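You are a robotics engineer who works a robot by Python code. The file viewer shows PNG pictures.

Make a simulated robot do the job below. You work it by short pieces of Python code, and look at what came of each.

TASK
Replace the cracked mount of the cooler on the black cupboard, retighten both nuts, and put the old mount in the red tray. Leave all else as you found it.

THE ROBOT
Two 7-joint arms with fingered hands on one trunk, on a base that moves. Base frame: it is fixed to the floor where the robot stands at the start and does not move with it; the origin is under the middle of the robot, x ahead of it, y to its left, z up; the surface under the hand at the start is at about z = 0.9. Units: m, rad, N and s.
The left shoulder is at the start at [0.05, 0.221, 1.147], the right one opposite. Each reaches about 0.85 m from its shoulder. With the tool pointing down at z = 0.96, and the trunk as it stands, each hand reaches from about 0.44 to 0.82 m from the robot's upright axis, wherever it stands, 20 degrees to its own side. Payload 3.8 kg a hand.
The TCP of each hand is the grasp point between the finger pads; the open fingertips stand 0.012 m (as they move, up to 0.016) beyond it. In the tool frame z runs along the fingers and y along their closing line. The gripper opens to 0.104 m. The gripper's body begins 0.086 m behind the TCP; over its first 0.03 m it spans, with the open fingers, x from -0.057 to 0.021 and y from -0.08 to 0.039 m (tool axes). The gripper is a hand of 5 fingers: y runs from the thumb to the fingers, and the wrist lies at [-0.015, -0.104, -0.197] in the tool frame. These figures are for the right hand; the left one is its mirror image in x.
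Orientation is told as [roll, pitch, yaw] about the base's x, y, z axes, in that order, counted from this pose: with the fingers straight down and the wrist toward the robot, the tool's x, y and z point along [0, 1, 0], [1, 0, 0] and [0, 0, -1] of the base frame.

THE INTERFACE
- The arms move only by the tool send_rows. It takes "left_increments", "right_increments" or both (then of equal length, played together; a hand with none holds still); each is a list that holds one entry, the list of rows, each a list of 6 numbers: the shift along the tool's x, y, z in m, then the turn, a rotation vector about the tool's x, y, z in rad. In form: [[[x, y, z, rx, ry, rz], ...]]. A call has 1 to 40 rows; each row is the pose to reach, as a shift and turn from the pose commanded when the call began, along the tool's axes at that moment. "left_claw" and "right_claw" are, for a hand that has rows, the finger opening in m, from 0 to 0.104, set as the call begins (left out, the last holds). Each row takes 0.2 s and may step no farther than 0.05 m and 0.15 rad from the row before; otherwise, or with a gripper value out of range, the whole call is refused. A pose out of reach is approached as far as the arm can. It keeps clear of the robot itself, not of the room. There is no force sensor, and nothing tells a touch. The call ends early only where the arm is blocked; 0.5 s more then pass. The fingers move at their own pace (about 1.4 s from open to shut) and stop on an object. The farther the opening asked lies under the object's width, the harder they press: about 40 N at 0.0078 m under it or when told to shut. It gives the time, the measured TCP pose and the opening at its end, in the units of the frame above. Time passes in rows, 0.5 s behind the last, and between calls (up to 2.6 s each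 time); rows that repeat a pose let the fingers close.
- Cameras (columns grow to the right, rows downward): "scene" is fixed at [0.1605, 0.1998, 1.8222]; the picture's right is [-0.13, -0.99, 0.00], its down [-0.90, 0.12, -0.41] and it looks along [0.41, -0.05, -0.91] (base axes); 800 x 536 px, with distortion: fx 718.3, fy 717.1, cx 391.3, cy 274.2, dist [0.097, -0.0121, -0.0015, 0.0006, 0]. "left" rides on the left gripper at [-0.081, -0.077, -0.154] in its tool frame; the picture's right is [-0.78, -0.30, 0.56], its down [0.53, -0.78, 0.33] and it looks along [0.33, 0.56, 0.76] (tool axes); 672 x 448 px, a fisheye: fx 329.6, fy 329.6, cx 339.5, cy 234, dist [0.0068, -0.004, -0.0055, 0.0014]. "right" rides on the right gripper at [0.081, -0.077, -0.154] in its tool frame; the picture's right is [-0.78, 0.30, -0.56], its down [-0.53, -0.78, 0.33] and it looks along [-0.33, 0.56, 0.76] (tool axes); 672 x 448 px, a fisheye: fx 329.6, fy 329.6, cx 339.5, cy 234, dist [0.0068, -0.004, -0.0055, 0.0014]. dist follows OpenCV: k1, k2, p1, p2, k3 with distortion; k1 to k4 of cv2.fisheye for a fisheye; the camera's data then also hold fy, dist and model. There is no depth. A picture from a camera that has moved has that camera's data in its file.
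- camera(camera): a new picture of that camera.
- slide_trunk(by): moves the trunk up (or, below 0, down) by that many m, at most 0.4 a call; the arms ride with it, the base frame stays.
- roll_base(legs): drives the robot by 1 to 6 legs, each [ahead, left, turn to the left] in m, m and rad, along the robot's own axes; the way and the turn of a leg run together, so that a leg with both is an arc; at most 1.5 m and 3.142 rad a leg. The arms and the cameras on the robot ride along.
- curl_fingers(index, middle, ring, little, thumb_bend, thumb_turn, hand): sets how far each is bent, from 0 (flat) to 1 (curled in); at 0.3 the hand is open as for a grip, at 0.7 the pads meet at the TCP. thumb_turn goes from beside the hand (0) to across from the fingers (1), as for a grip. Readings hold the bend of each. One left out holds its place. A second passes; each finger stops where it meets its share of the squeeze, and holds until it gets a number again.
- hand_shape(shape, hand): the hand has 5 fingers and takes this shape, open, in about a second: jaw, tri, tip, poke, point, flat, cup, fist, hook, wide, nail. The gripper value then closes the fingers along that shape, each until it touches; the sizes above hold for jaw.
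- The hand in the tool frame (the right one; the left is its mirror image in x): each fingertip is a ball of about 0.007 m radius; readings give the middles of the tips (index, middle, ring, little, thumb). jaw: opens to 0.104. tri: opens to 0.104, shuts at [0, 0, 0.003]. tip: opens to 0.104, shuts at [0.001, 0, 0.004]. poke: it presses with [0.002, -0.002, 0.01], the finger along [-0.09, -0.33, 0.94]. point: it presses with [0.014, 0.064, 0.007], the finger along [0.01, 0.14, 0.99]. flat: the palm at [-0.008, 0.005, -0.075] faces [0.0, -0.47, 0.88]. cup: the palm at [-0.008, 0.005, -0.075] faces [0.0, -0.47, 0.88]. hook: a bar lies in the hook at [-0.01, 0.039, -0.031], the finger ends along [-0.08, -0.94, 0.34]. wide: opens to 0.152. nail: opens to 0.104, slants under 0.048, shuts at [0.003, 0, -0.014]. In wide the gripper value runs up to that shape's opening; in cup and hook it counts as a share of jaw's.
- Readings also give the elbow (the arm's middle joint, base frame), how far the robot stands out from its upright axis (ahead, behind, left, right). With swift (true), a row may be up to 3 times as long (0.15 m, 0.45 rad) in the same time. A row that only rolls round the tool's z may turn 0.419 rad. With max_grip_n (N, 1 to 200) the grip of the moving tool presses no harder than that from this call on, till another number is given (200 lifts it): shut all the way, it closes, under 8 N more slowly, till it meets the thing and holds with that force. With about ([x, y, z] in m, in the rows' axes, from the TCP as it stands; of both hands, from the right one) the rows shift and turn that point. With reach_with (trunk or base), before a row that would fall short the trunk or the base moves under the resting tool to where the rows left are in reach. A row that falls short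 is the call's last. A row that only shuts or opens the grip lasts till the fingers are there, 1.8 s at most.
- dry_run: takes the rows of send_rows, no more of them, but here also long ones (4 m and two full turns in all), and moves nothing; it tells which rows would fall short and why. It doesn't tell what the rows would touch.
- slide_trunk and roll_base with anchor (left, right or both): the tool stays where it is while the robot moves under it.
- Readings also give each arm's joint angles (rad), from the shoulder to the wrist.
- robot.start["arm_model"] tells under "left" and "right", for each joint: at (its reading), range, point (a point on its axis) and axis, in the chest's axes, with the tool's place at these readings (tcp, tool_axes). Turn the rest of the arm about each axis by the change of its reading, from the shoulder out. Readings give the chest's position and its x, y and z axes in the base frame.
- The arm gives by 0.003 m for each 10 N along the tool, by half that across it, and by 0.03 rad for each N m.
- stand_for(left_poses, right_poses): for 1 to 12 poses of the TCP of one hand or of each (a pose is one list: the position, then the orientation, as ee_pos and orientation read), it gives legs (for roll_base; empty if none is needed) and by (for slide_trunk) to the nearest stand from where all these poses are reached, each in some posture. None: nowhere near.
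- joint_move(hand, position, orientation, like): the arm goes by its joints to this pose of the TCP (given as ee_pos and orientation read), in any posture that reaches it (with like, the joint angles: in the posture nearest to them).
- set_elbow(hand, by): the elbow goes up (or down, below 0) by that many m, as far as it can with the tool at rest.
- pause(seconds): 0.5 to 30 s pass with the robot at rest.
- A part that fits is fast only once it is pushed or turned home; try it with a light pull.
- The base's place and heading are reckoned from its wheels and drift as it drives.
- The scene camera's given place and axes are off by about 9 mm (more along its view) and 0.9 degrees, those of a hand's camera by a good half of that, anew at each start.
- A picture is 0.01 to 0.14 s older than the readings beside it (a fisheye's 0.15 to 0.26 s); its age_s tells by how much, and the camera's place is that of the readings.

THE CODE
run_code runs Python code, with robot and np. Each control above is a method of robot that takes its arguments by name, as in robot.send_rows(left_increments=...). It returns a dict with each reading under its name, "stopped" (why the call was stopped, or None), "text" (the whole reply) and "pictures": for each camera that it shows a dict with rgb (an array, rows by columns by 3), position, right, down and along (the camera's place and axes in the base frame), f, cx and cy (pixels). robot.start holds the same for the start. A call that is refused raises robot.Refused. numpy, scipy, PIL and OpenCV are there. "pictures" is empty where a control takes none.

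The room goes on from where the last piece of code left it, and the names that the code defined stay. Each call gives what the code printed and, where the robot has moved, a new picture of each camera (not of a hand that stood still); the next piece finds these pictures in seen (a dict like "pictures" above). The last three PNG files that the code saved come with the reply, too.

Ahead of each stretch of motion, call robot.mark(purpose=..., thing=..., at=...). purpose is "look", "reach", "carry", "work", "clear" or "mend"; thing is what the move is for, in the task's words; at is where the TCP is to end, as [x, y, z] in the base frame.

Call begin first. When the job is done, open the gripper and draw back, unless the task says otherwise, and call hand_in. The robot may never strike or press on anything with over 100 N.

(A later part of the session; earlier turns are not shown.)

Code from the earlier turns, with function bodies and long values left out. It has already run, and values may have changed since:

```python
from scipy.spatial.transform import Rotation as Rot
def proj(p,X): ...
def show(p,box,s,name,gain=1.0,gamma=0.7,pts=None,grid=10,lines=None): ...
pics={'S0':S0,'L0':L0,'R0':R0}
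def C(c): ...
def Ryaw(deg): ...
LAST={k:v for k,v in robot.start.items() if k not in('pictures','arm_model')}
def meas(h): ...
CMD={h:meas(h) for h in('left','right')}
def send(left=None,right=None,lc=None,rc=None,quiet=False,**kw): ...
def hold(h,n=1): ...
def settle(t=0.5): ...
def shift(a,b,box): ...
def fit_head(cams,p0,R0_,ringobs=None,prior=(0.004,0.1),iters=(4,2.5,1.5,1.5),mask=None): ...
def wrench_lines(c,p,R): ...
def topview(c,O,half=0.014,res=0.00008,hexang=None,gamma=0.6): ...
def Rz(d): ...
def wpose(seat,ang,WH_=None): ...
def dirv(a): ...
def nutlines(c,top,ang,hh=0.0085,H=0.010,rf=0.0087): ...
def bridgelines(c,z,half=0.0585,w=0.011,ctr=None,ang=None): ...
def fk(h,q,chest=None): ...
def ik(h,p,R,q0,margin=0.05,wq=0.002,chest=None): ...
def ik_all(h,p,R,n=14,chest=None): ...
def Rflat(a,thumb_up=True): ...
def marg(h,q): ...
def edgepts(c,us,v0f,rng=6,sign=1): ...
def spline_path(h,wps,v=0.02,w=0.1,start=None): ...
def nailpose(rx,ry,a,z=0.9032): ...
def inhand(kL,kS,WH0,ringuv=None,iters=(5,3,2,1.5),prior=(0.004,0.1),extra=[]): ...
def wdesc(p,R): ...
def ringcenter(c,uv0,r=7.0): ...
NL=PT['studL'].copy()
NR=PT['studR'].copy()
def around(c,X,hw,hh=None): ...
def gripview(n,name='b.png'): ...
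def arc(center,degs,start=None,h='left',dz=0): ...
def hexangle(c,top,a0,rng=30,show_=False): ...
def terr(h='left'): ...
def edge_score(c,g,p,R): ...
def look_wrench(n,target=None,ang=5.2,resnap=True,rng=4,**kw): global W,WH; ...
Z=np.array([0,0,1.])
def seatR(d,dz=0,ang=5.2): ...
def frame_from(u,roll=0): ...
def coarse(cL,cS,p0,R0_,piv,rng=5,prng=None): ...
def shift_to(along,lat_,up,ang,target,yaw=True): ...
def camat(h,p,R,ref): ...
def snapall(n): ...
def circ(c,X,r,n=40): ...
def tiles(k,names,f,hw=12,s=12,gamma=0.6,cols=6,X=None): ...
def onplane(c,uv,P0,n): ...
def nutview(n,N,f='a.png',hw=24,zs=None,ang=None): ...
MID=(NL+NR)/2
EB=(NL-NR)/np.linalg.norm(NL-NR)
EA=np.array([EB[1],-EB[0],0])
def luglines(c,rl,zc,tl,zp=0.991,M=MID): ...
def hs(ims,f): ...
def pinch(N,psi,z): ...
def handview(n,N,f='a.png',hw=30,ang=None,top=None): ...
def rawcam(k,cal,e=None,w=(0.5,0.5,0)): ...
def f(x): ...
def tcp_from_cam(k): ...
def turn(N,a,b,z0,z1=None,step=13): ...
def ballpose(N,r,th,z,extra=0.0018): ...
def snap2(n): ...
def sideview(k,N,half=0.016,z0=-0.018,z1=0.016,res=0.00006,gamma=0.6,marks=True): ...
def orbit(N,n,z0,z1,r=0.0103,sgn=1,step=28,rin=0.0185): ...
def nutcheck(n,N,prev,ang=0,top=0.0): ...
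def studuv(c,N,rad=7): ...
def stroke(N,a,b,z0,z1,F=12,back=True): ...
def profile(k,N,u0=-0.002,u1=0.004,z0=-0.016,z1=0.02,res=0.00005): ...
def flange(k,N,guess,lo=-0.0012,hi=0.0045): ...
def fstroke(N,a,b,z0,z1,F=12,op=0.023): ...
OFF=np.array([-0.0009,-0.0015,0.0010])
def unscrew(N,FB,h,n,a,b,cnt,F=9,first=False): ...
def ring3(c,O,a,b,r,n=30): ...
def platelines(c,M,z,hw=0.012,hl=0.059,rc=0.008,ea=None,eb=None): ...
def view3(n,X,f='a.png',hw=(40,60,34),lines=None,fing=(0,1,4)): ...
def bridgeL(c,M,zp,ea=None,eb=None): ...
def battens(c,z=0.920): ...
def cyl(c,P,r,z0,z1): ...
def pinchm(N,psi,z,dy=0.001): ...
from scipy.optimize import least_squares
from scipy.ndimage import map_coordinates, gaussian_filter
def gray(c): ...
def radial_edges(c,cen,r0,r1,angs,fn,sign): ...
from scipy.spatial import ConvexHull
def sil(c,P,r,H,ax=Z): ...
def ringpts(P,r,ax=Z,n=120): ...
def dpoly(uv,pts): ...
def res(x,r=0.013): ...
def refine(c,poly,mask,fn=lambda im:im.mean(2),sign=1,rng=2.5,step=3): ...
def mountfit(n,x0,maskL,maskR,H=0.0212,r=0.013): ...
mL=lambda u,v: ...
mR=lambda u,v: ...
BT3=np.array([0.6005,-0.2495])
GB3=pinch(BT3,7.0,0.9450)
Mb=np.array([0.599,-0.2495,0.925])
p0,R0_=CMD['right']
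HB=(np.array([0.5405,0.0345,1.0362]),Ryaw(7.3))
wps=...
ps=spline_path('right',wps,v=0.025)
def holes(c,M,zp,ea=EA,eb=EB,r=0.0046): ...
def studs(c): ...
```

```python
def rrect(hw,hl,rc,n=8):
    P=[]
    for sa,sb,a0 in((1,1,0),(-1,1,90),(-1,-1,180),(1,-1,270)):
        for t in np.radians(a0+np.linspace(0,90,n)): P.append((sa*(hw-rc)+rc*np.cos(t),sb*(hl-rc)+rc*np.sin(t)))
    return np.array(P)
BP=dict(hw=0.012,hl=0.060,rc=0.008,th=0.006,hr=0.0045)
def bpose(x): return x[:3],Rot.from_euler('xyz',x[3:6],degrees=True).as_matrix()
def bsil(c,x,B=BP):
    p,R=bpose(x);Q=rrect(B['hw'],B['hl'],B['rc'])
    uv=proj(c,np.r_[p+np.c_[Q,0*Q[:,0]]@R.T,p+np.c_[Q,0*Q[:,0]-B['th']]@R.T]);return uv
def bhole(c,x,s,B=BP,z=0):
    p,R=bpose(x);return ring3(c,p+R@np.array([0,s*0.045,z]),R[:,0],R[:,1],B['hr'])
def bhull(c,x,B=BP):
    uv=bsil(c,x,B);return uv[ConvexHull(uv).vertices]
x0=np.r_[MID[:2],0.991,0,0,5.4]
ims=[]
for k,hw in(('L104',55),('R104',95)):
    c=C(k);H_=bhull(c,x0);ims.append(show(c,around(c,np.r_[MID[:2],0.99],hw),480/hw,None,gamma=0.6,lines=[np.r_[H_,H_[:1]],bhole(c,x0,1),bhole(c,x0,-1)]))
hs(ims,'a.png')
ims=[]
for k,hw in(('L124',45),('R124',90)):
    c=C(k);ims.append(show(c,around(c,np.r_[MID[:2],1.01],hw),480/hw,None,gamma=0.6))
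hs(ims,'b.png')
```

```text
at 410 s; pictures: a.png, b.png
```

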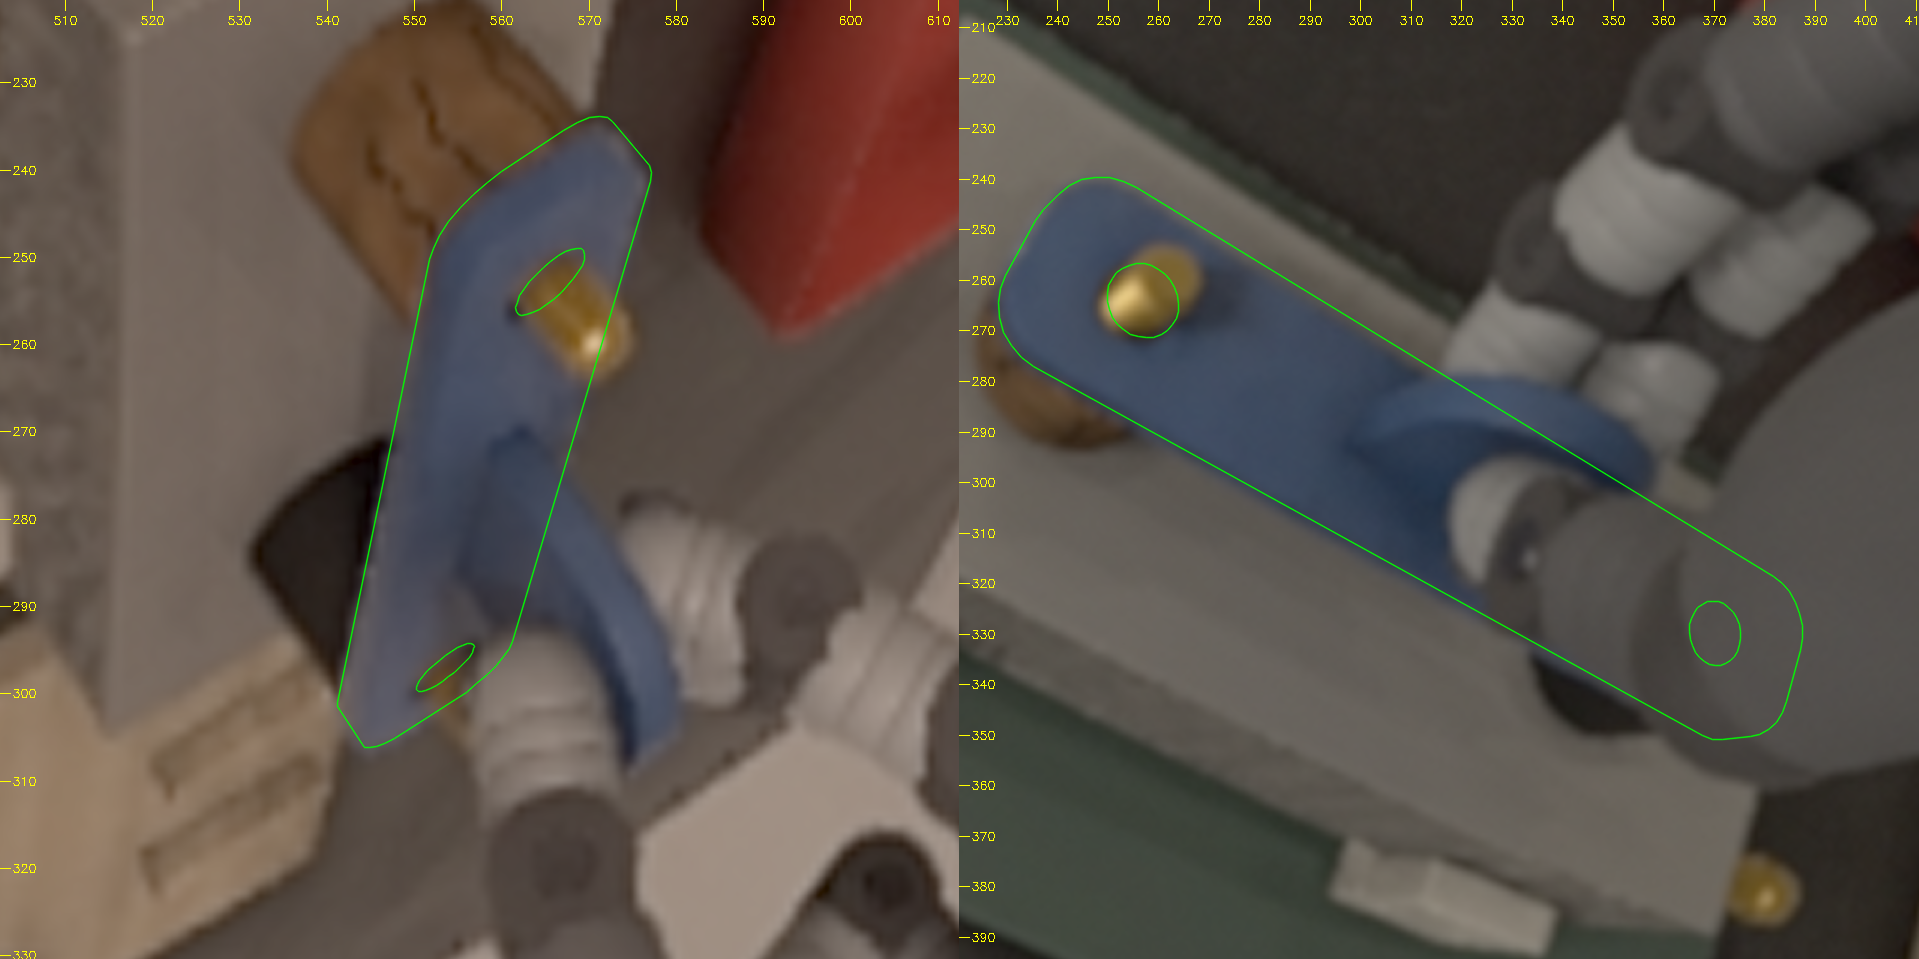

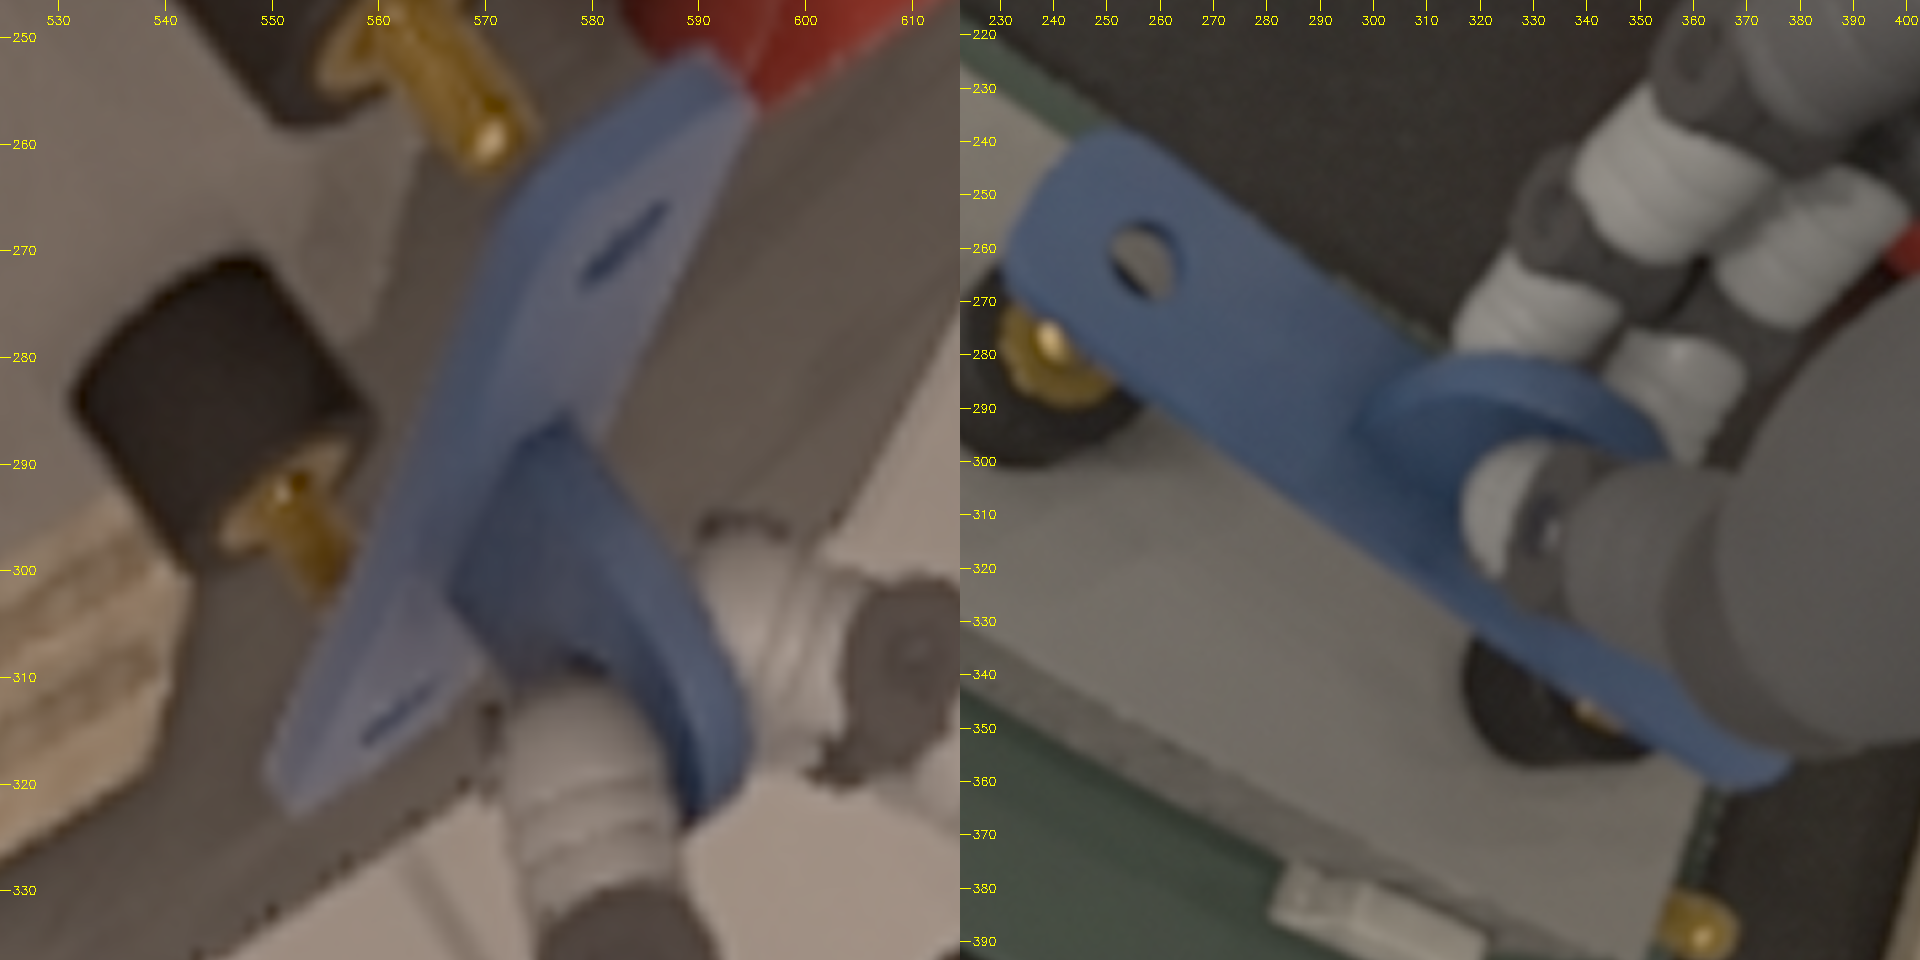

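```python
blue=lambda im:(im[...,2]-im[...,0])/(im.sum(2)+20)*300
def edges_b(c,poly,keep,rng=2.5,step=2.5,thr=5):
    im=gaussian_filter(blue(gray(c)),0.6);cen=poly.mean(0)
    P_=np.r_[poly,poly[:1]];s=np.r_[0,np.cumsum(np.linalg.norm(np.diff(P_,axis=0),axis=1))];out=[]
    for si in np.arange(0,s[-1],step):
        f=lambda q:np.array([np.interp(q%s[-1],s,P_[:,0]),np.interp(q%s[-1],s,P_[:,1])])
        p=f(si);t=f(si+0.7)-f(si-0.7);n=np.array([t[1],-t[0]])/np.linalg.norm(t)
        if n@(p-cen)<0:n=-n
        if not keep(p): continue
        rr=np.arange(-rng-1.5,rng+1.5,0.1);v=map_coordinates(im,[p[1]+rr*n[1],p[0]+rr*n[0]],order=1)
        g=-np.gradient(gaussian_filter(v,3));g[:15]=0;g[-15:]=0;i=np.argmax(g)
        if 15<i<len(rr)-16 and v[i-14]-v[i+14]>thr: out.append(p+rr[i]*n)
    return np.array(out)
def bridgefit(n,x0,pts=(),f='a.png',B=BP,fix=None,wR=1.0):
    cL,cR=C(f'L{n}'),C(f'R{n}');x=np.array(x0,float);pm,Rm=pics[f'R{n}']['meas'];tp=np.array(pics[f'R{n}']['tips'])
    sc=np.array([1e-3]*3+[1.]*3)
    for it in range(4):
        p,R=bpose(x)
        def occl(c):
            t=np.linspace(0,np.pi,15);Q=[p+R@np.array([s*0.004,0.017*np.cos(a),0.019+0.017*np.sin(a)]) for s in(-1,1) for a in t]+[p+R@np.array([s*0.004,q*0.017,0]) for s in(-1,1) for q in(-1,1)]
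            return proj(c,np.array(Q))
        oL,oR=occl(cL),occl(cR);uT=proj(cL,pm+Rm@tp[4])[0];uS=proj(cL,np.array([NL,NR]))
        kL=lambda q: dpoly(oL,q[None])[0]>1 and np.linalg.norm(q-uT)>11
        thumb=np.array([(312,300),(325,293),(345,296),(372,290),(420,290),(420,362),(378,360),(365,352),(352,339),(322,327)])
        kR=lambda q: dpoly(oR,q[None])[0]>1 and dpoly(thumb,q[None])[0]>1.5
        EL=edges_b(cL,bhull(cL,x,B),kL,rng=3 if it==0 else 2,step=2);ER=edges_b(cR,bhull(cR,x,B),kR,rng=5 if it==0 else 2.5,step=3)
        def res(d):
            y=x+d*sc;p,R=bpose(y)
            r=[dpoly(bsil(cL,y,B),EL),wR*dpoly(bsil(cR,y,B),ER)]
            for k,s,uv in pts: r.append(3*(proj(C(k),p+R@np.array([0,s*0.045,0]))[0]-uv))
            r.append([0.3*y[4]])
            return np.concatenate(r)
        s=least_squares(res,np.zeros(6),loss='soft_l1',f_scale=0.5,jac='3-point');x=x+s.x*sc
    p,R=bpose(x);ims=[]
    for c,E,hw in((cL,EL,48),(cR,ER,90)):
        H_=bhull(c,x,B);ims.append(show(c,around(c,p,hw),480/hw,None,gamma=0.6,pts=E,lines=[np.r_[H_,H_[:1]],bhole(c,x,1),bhole(c,x,-1)]+studs(c)))
    hs(ims,f)
    a=p+R@np.array([0,0.045,-B['th']]);b=p+R@np.array([0,-0.045,-B['th']])
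    print(n,np.round(x[:3],4),np.round(x[3:],2),'rms',np.round(np.std(s.fun),2),'holeL-NL',np.round((a-NL)*1e3,1),'holeR-NR',np.round((b-NR)*1e3,1))
    return x
BP['th']=0.005
xb0=bridgefit(104,x0,f='a.png')
xb=bridgefit(124,np.r_[MID[:2],1.012,0,0,1.5],pts=[('L124',1,(583.1,269.4)),('L124',-1,(561.8,313.6)),('R124',1,(257.3,262.5))],f='b.png')
```

```text
104 [0.5361 0.0325 0.991 ] [-0.08 -0.83  5.08] rms 0.44 holeL-NL [ -0.8  -0.1 -14.9] holeR-NR [ -1.2  -0.4 -14.7]
124 [0.5365 0.033  1.0124] [ 0.21 -0.82  1.21] rms 0.83 holeL-NL [2.7 0.6 6.7] holeR-NR [-3.8 -0.   6.5]
at 410 s; pictures: a.png, b.png
```

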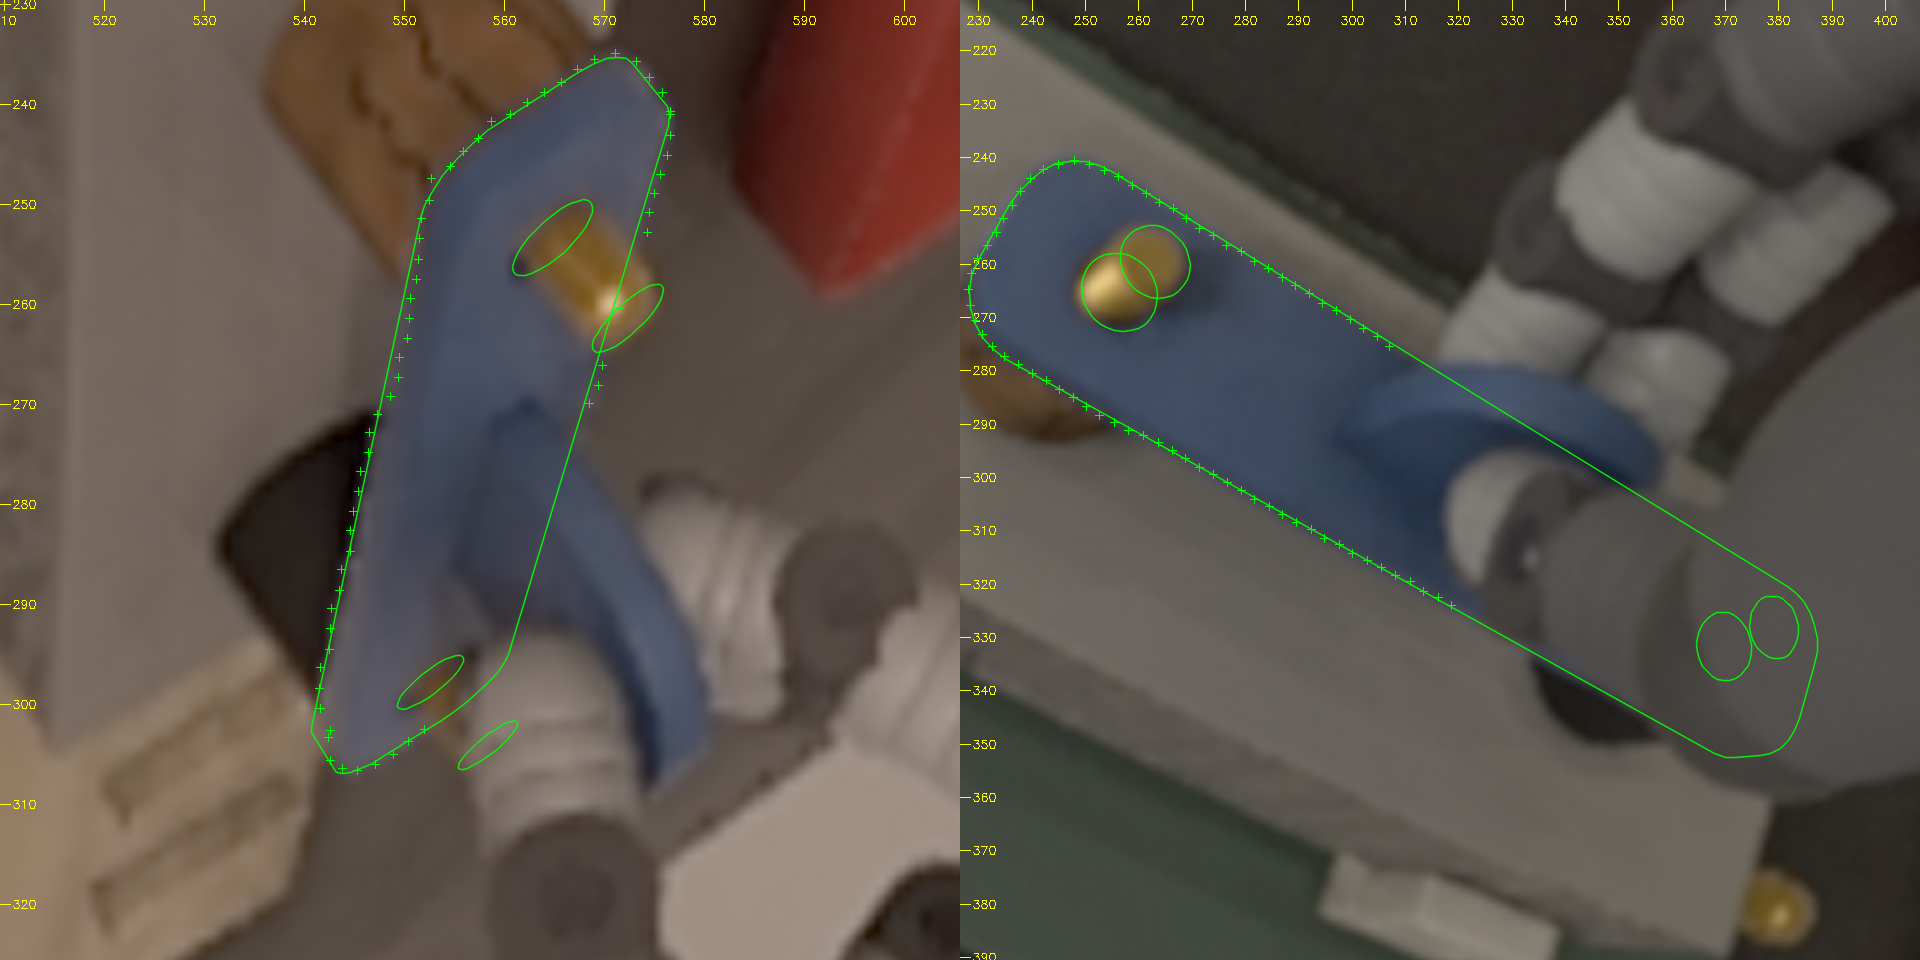

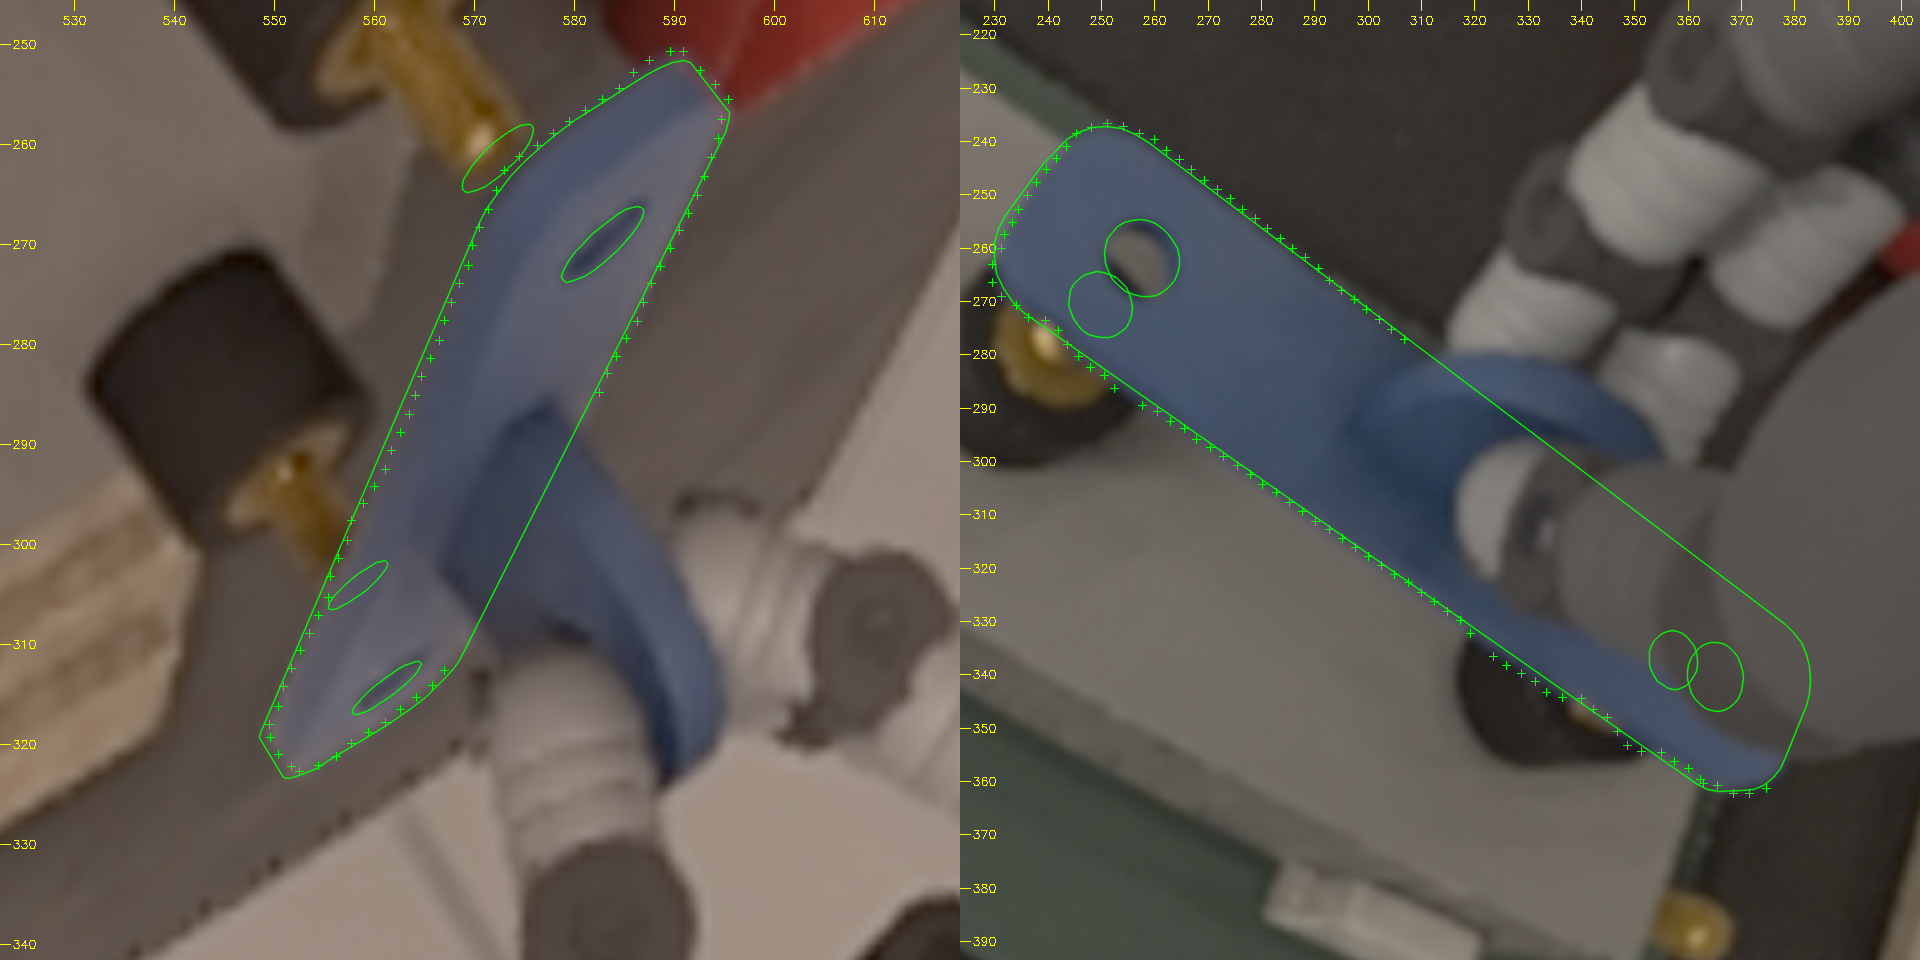

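```python
def about(pose,cen,deg,shift):
    p,R=pose;c=np.r_[cen[:2],0];return c+Rz(deg)@(p-c)+shift,Rz(deg)@R
P0=CMD['right'];cen=xb[:3]-OFF
r=send(right=[about(P0,cen,4.1*s,np.array([0,-0.0003,-0.0045])*s) for s in(0.3,0.75,1)]);settle(0.5)
print(np.round(np.array(LAST['right_fingertips'])[[0,1,4]],4).tolist())
snap2(125)
xb=bridgefit(125,np.r_[xb[:2],1.008,0,0,5.2],f='b.png')
```

```text
t=411.5 right cmd [0.5405 0.0344 1.0317] [ 0.   0.  11.4] err mm [-0.6 -1.9  2.3] deg [0.17 0.03 0.  ] grip 0.0002
[[0.0079, 0.007, 0.0032], [-0.0089, 0.0048, 0.0045], [0.0005, -0.0102, 0.0028]]
125 [0.537  0.0314 1.0074] [-0.49 -2.01  2.65] rms 0.72 holeL-NL [ 2.1 -1.1  1.2] holeR-NR [-2.2 -1.7  2.1]
at 412 s; pictures: scene, right, b.png
```

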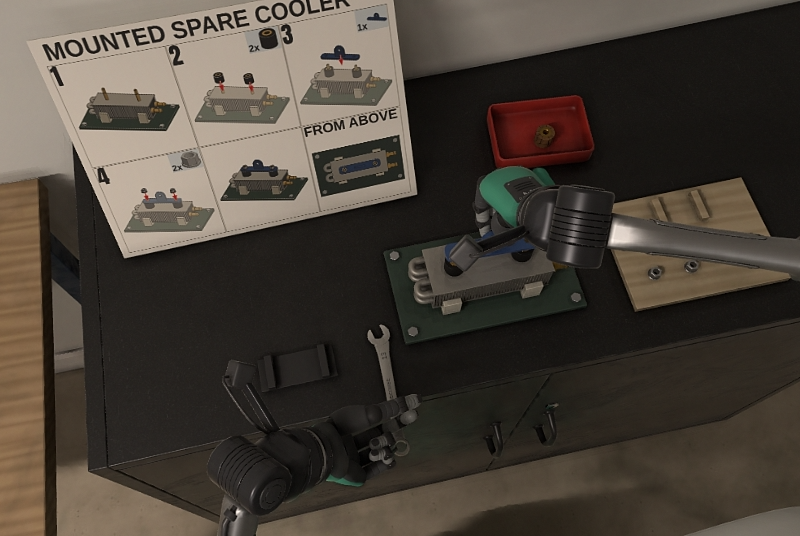

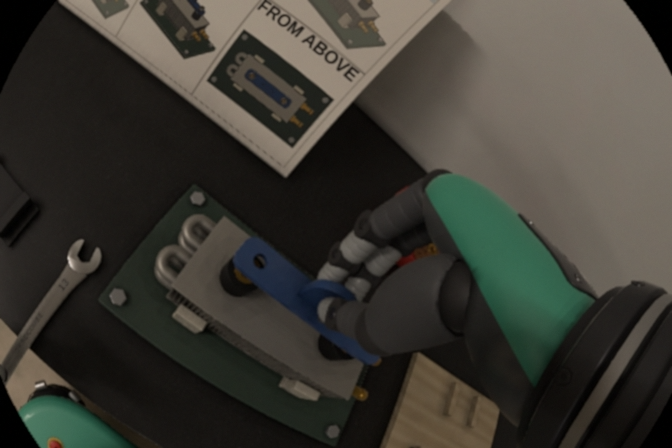

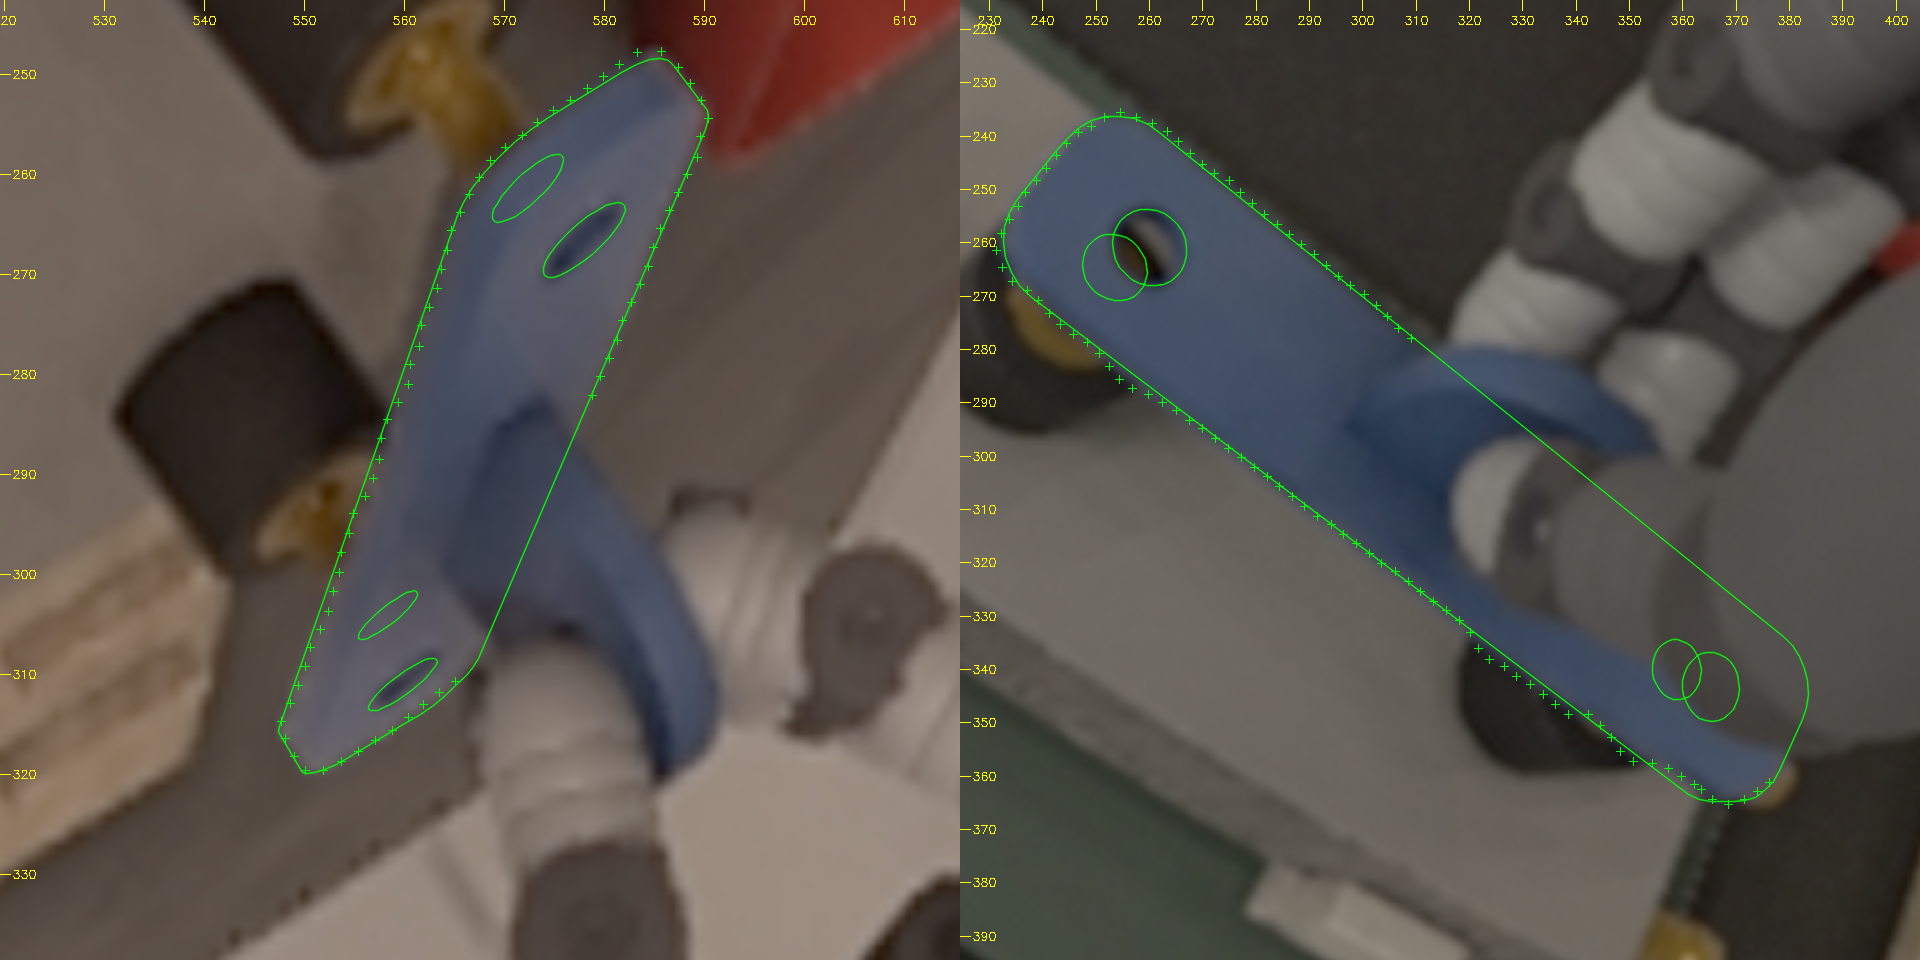

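```python
settle(1.0)
print(LAST['t'],np.round(np.array(LAST['right_fingertips'])[[0,1,4]],4).tolist(),LAST['right_bend'])
snap2(126)
xb=bridgefit(126,xb,f='b.png')
```

```text
413.0 [[0.0079, 0.007, 0.0032], [-0.0089, 0.0048, 0.0045], [0.0005, -0.0102, 0.0028]] [0.7, 0.7, 1.0, 1.0, 0.7, 1.0]
126 [0.5369 0.0315 1.0075] [-0.46 -2.05  2.63] rms 0.7 holeL-NL [ 2.1 -1.   1.3] holeR-NR [-2.2 -1.6  2.1]
at 413 s; pictures: scene, b.png
```

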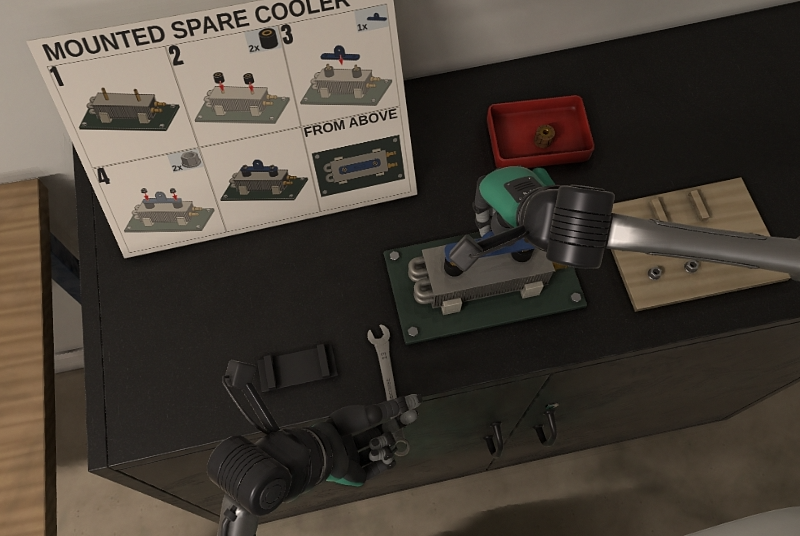

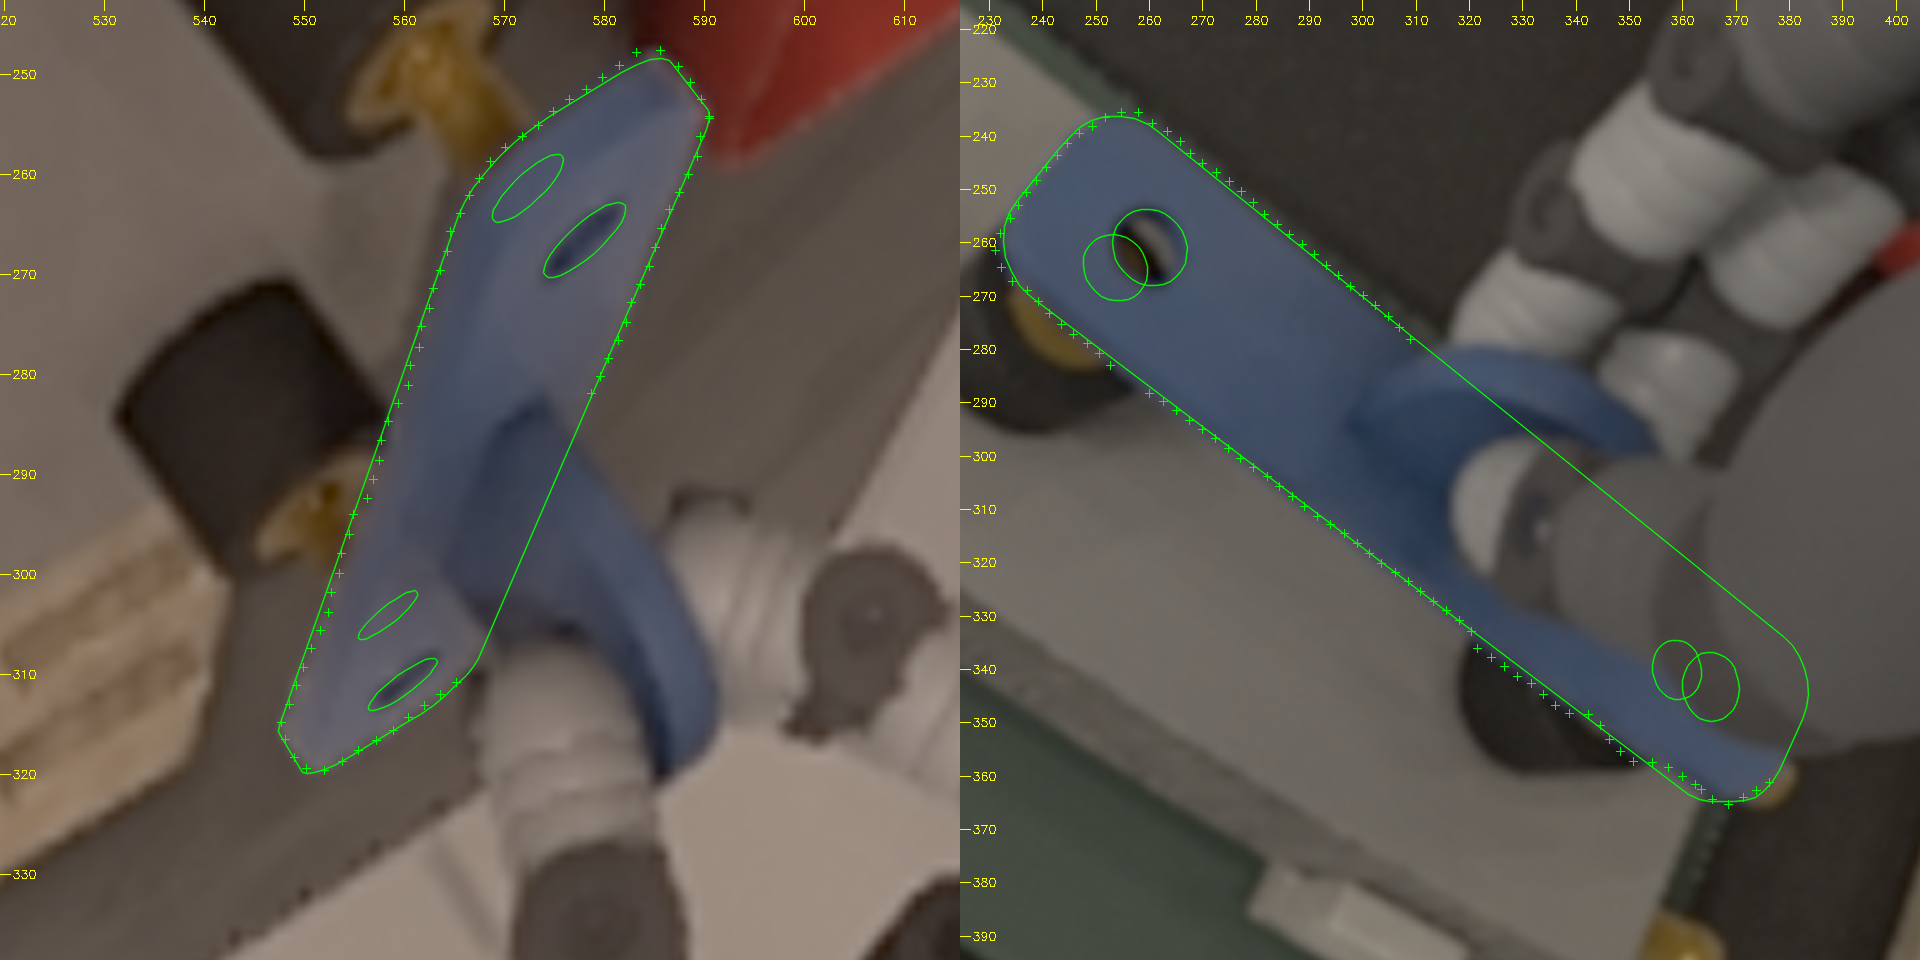

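```python
P0=CMD['right'];cen=xb[:3]-OFF
r=send(right=[about(P0,cen,2.7*s,np.array([-0.0004,0.0012,0])*s+dz*Z) for s,dz in((0.1,0.001),(0.45,0.0012),(0.8,0.0012),(1,0.0012))]);settle(0.5)
print(np.round(np.array(LAST['right_fingertips'])[[0,1,4]],4).tolist())
snap2(127)
xb=bridgefit(127,np.r_[xb[:2]+[0,0.001],1.0085,0,0,5.2],f='b.png')
```

```text
t=414.1 right cmd [0.54   0.0357 1.0329] [ 0.   0.  14.1] err mm [-0.6 -2.6  1. ] deg [0.22 0.06 0.11] grip 0.0002
[[0.0089, 0.0073, 0.0033], [-0.0053, 0.0035, 0.0033], [0.0003, -0.0106, 0.0042]]
127 [0.5373 0.0325 1.0083] [-0.69 -4.07  7.12] rms 0.67 holeL-NL [-0.9 -0.2  1.9] holeR-NR [ 1.8 -0.2  3.1]
at 415 s; pictures: scene, b.png
```

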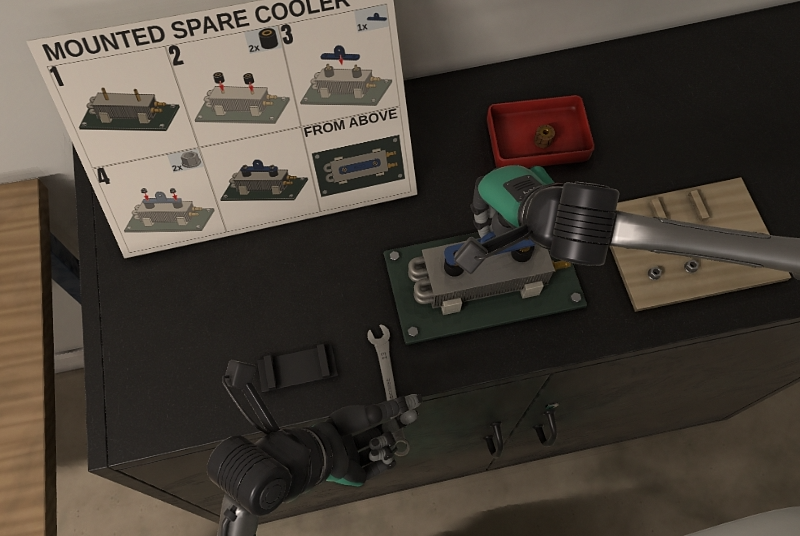

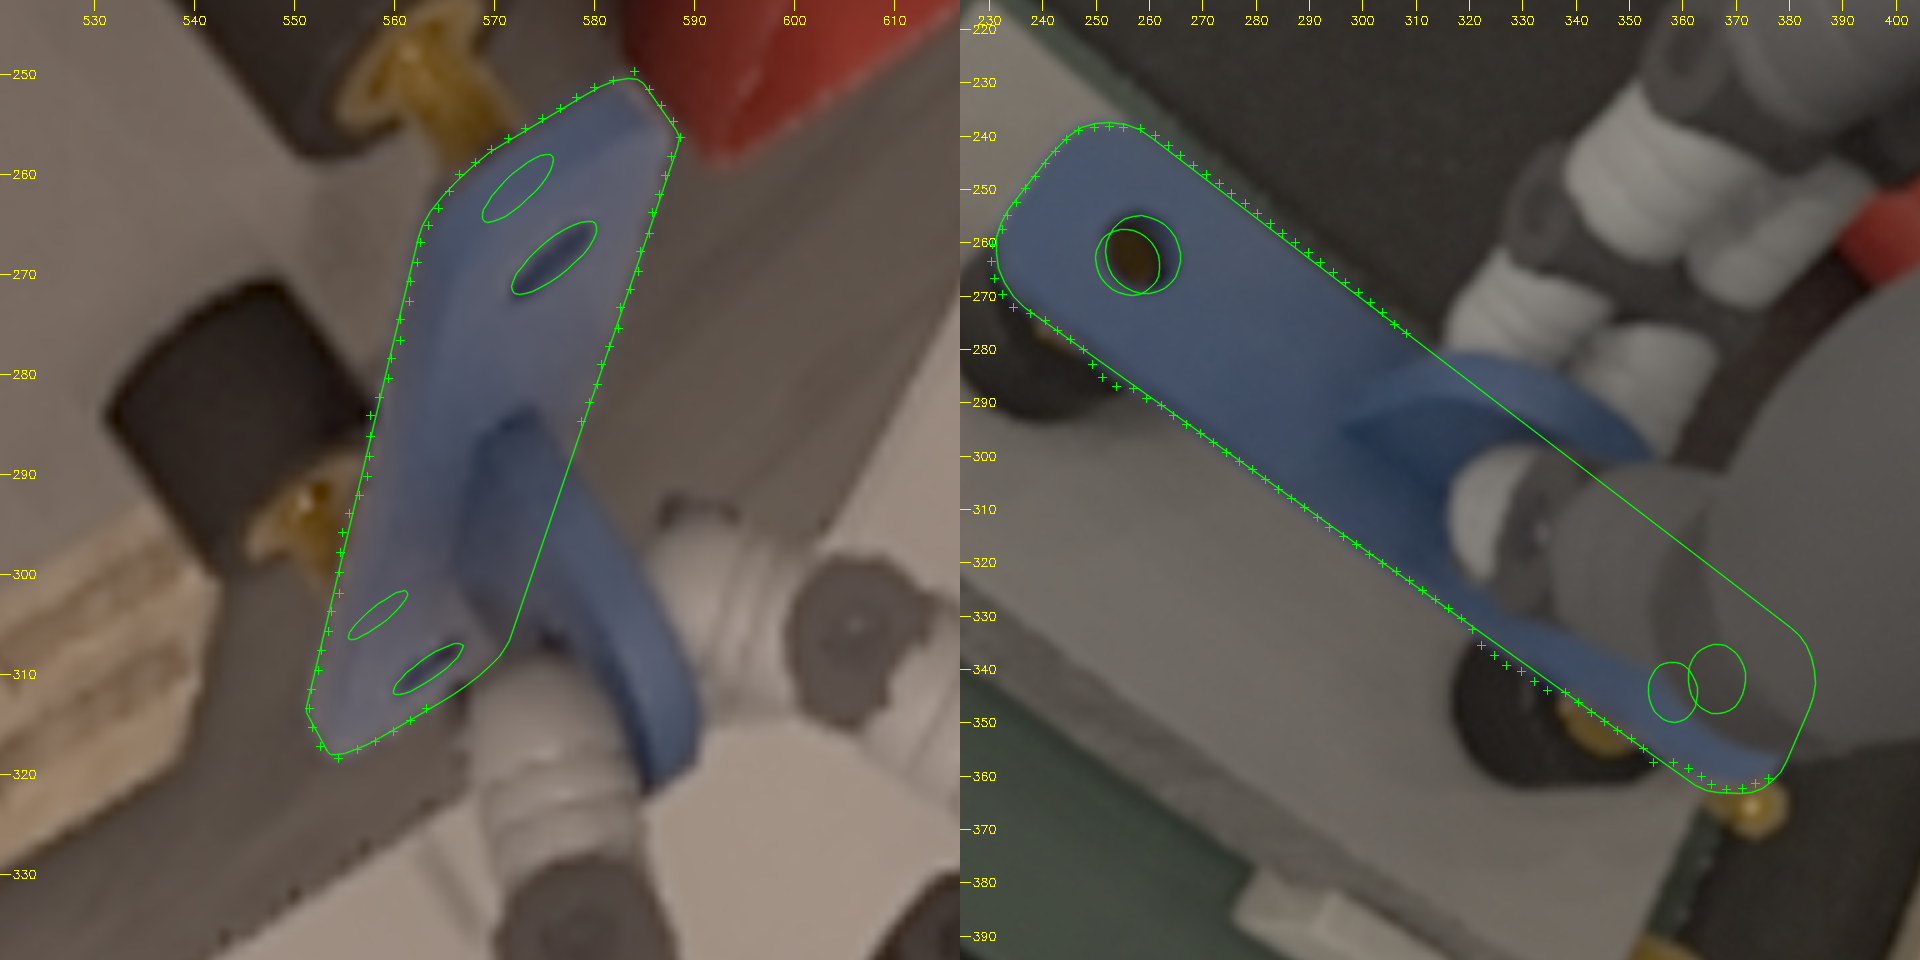

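```python
P0=CMD['right'];cen=NL-OFF
r=send(right=[about(P0,cen,-1.4*s,np.array([0.0002,0.0,0])*s+dz*Z) for s,dz in((0.6,-0.0004),(1,-0.0012),(1,-0.0028),(1,-0.0045),(1,-0.006))]);settle(0.5)
print(np.round(np.array(LAST['right_fingertips'])[[0,1,4]],4).tolist(),np.round((meas('right')[0]-CMD['right'][0])*1000,1))
snap2(128)
xb=bridgefit(128,np.r_[xb[:2],1.0035,0,-3,5.5],f='b.png')
```

```text
t=416.0 right cmd [0.5392 0.0356 1.0269] [ 0.   0.  12.7] err mm [-1.7 -2.   1.7] deg [0.2  0.16 0.19] grip 0.0002
[[0.0089, 0.0073, 0.0033], [-0.0053, 0.0035, 0.0033], [0.0013, -0.0108, 0.0042]] [-1.7 -2.1  1.6]
128 [0.5357 0.0335 1.0028] [-1.02 -5.27  5.84] rms 0.72 holeL-NL [-1.3  0.8 -3.8] holeR-NR [-0.7  0.6 -2.1]
at 417 s; pictures: scene, right, b.png
```

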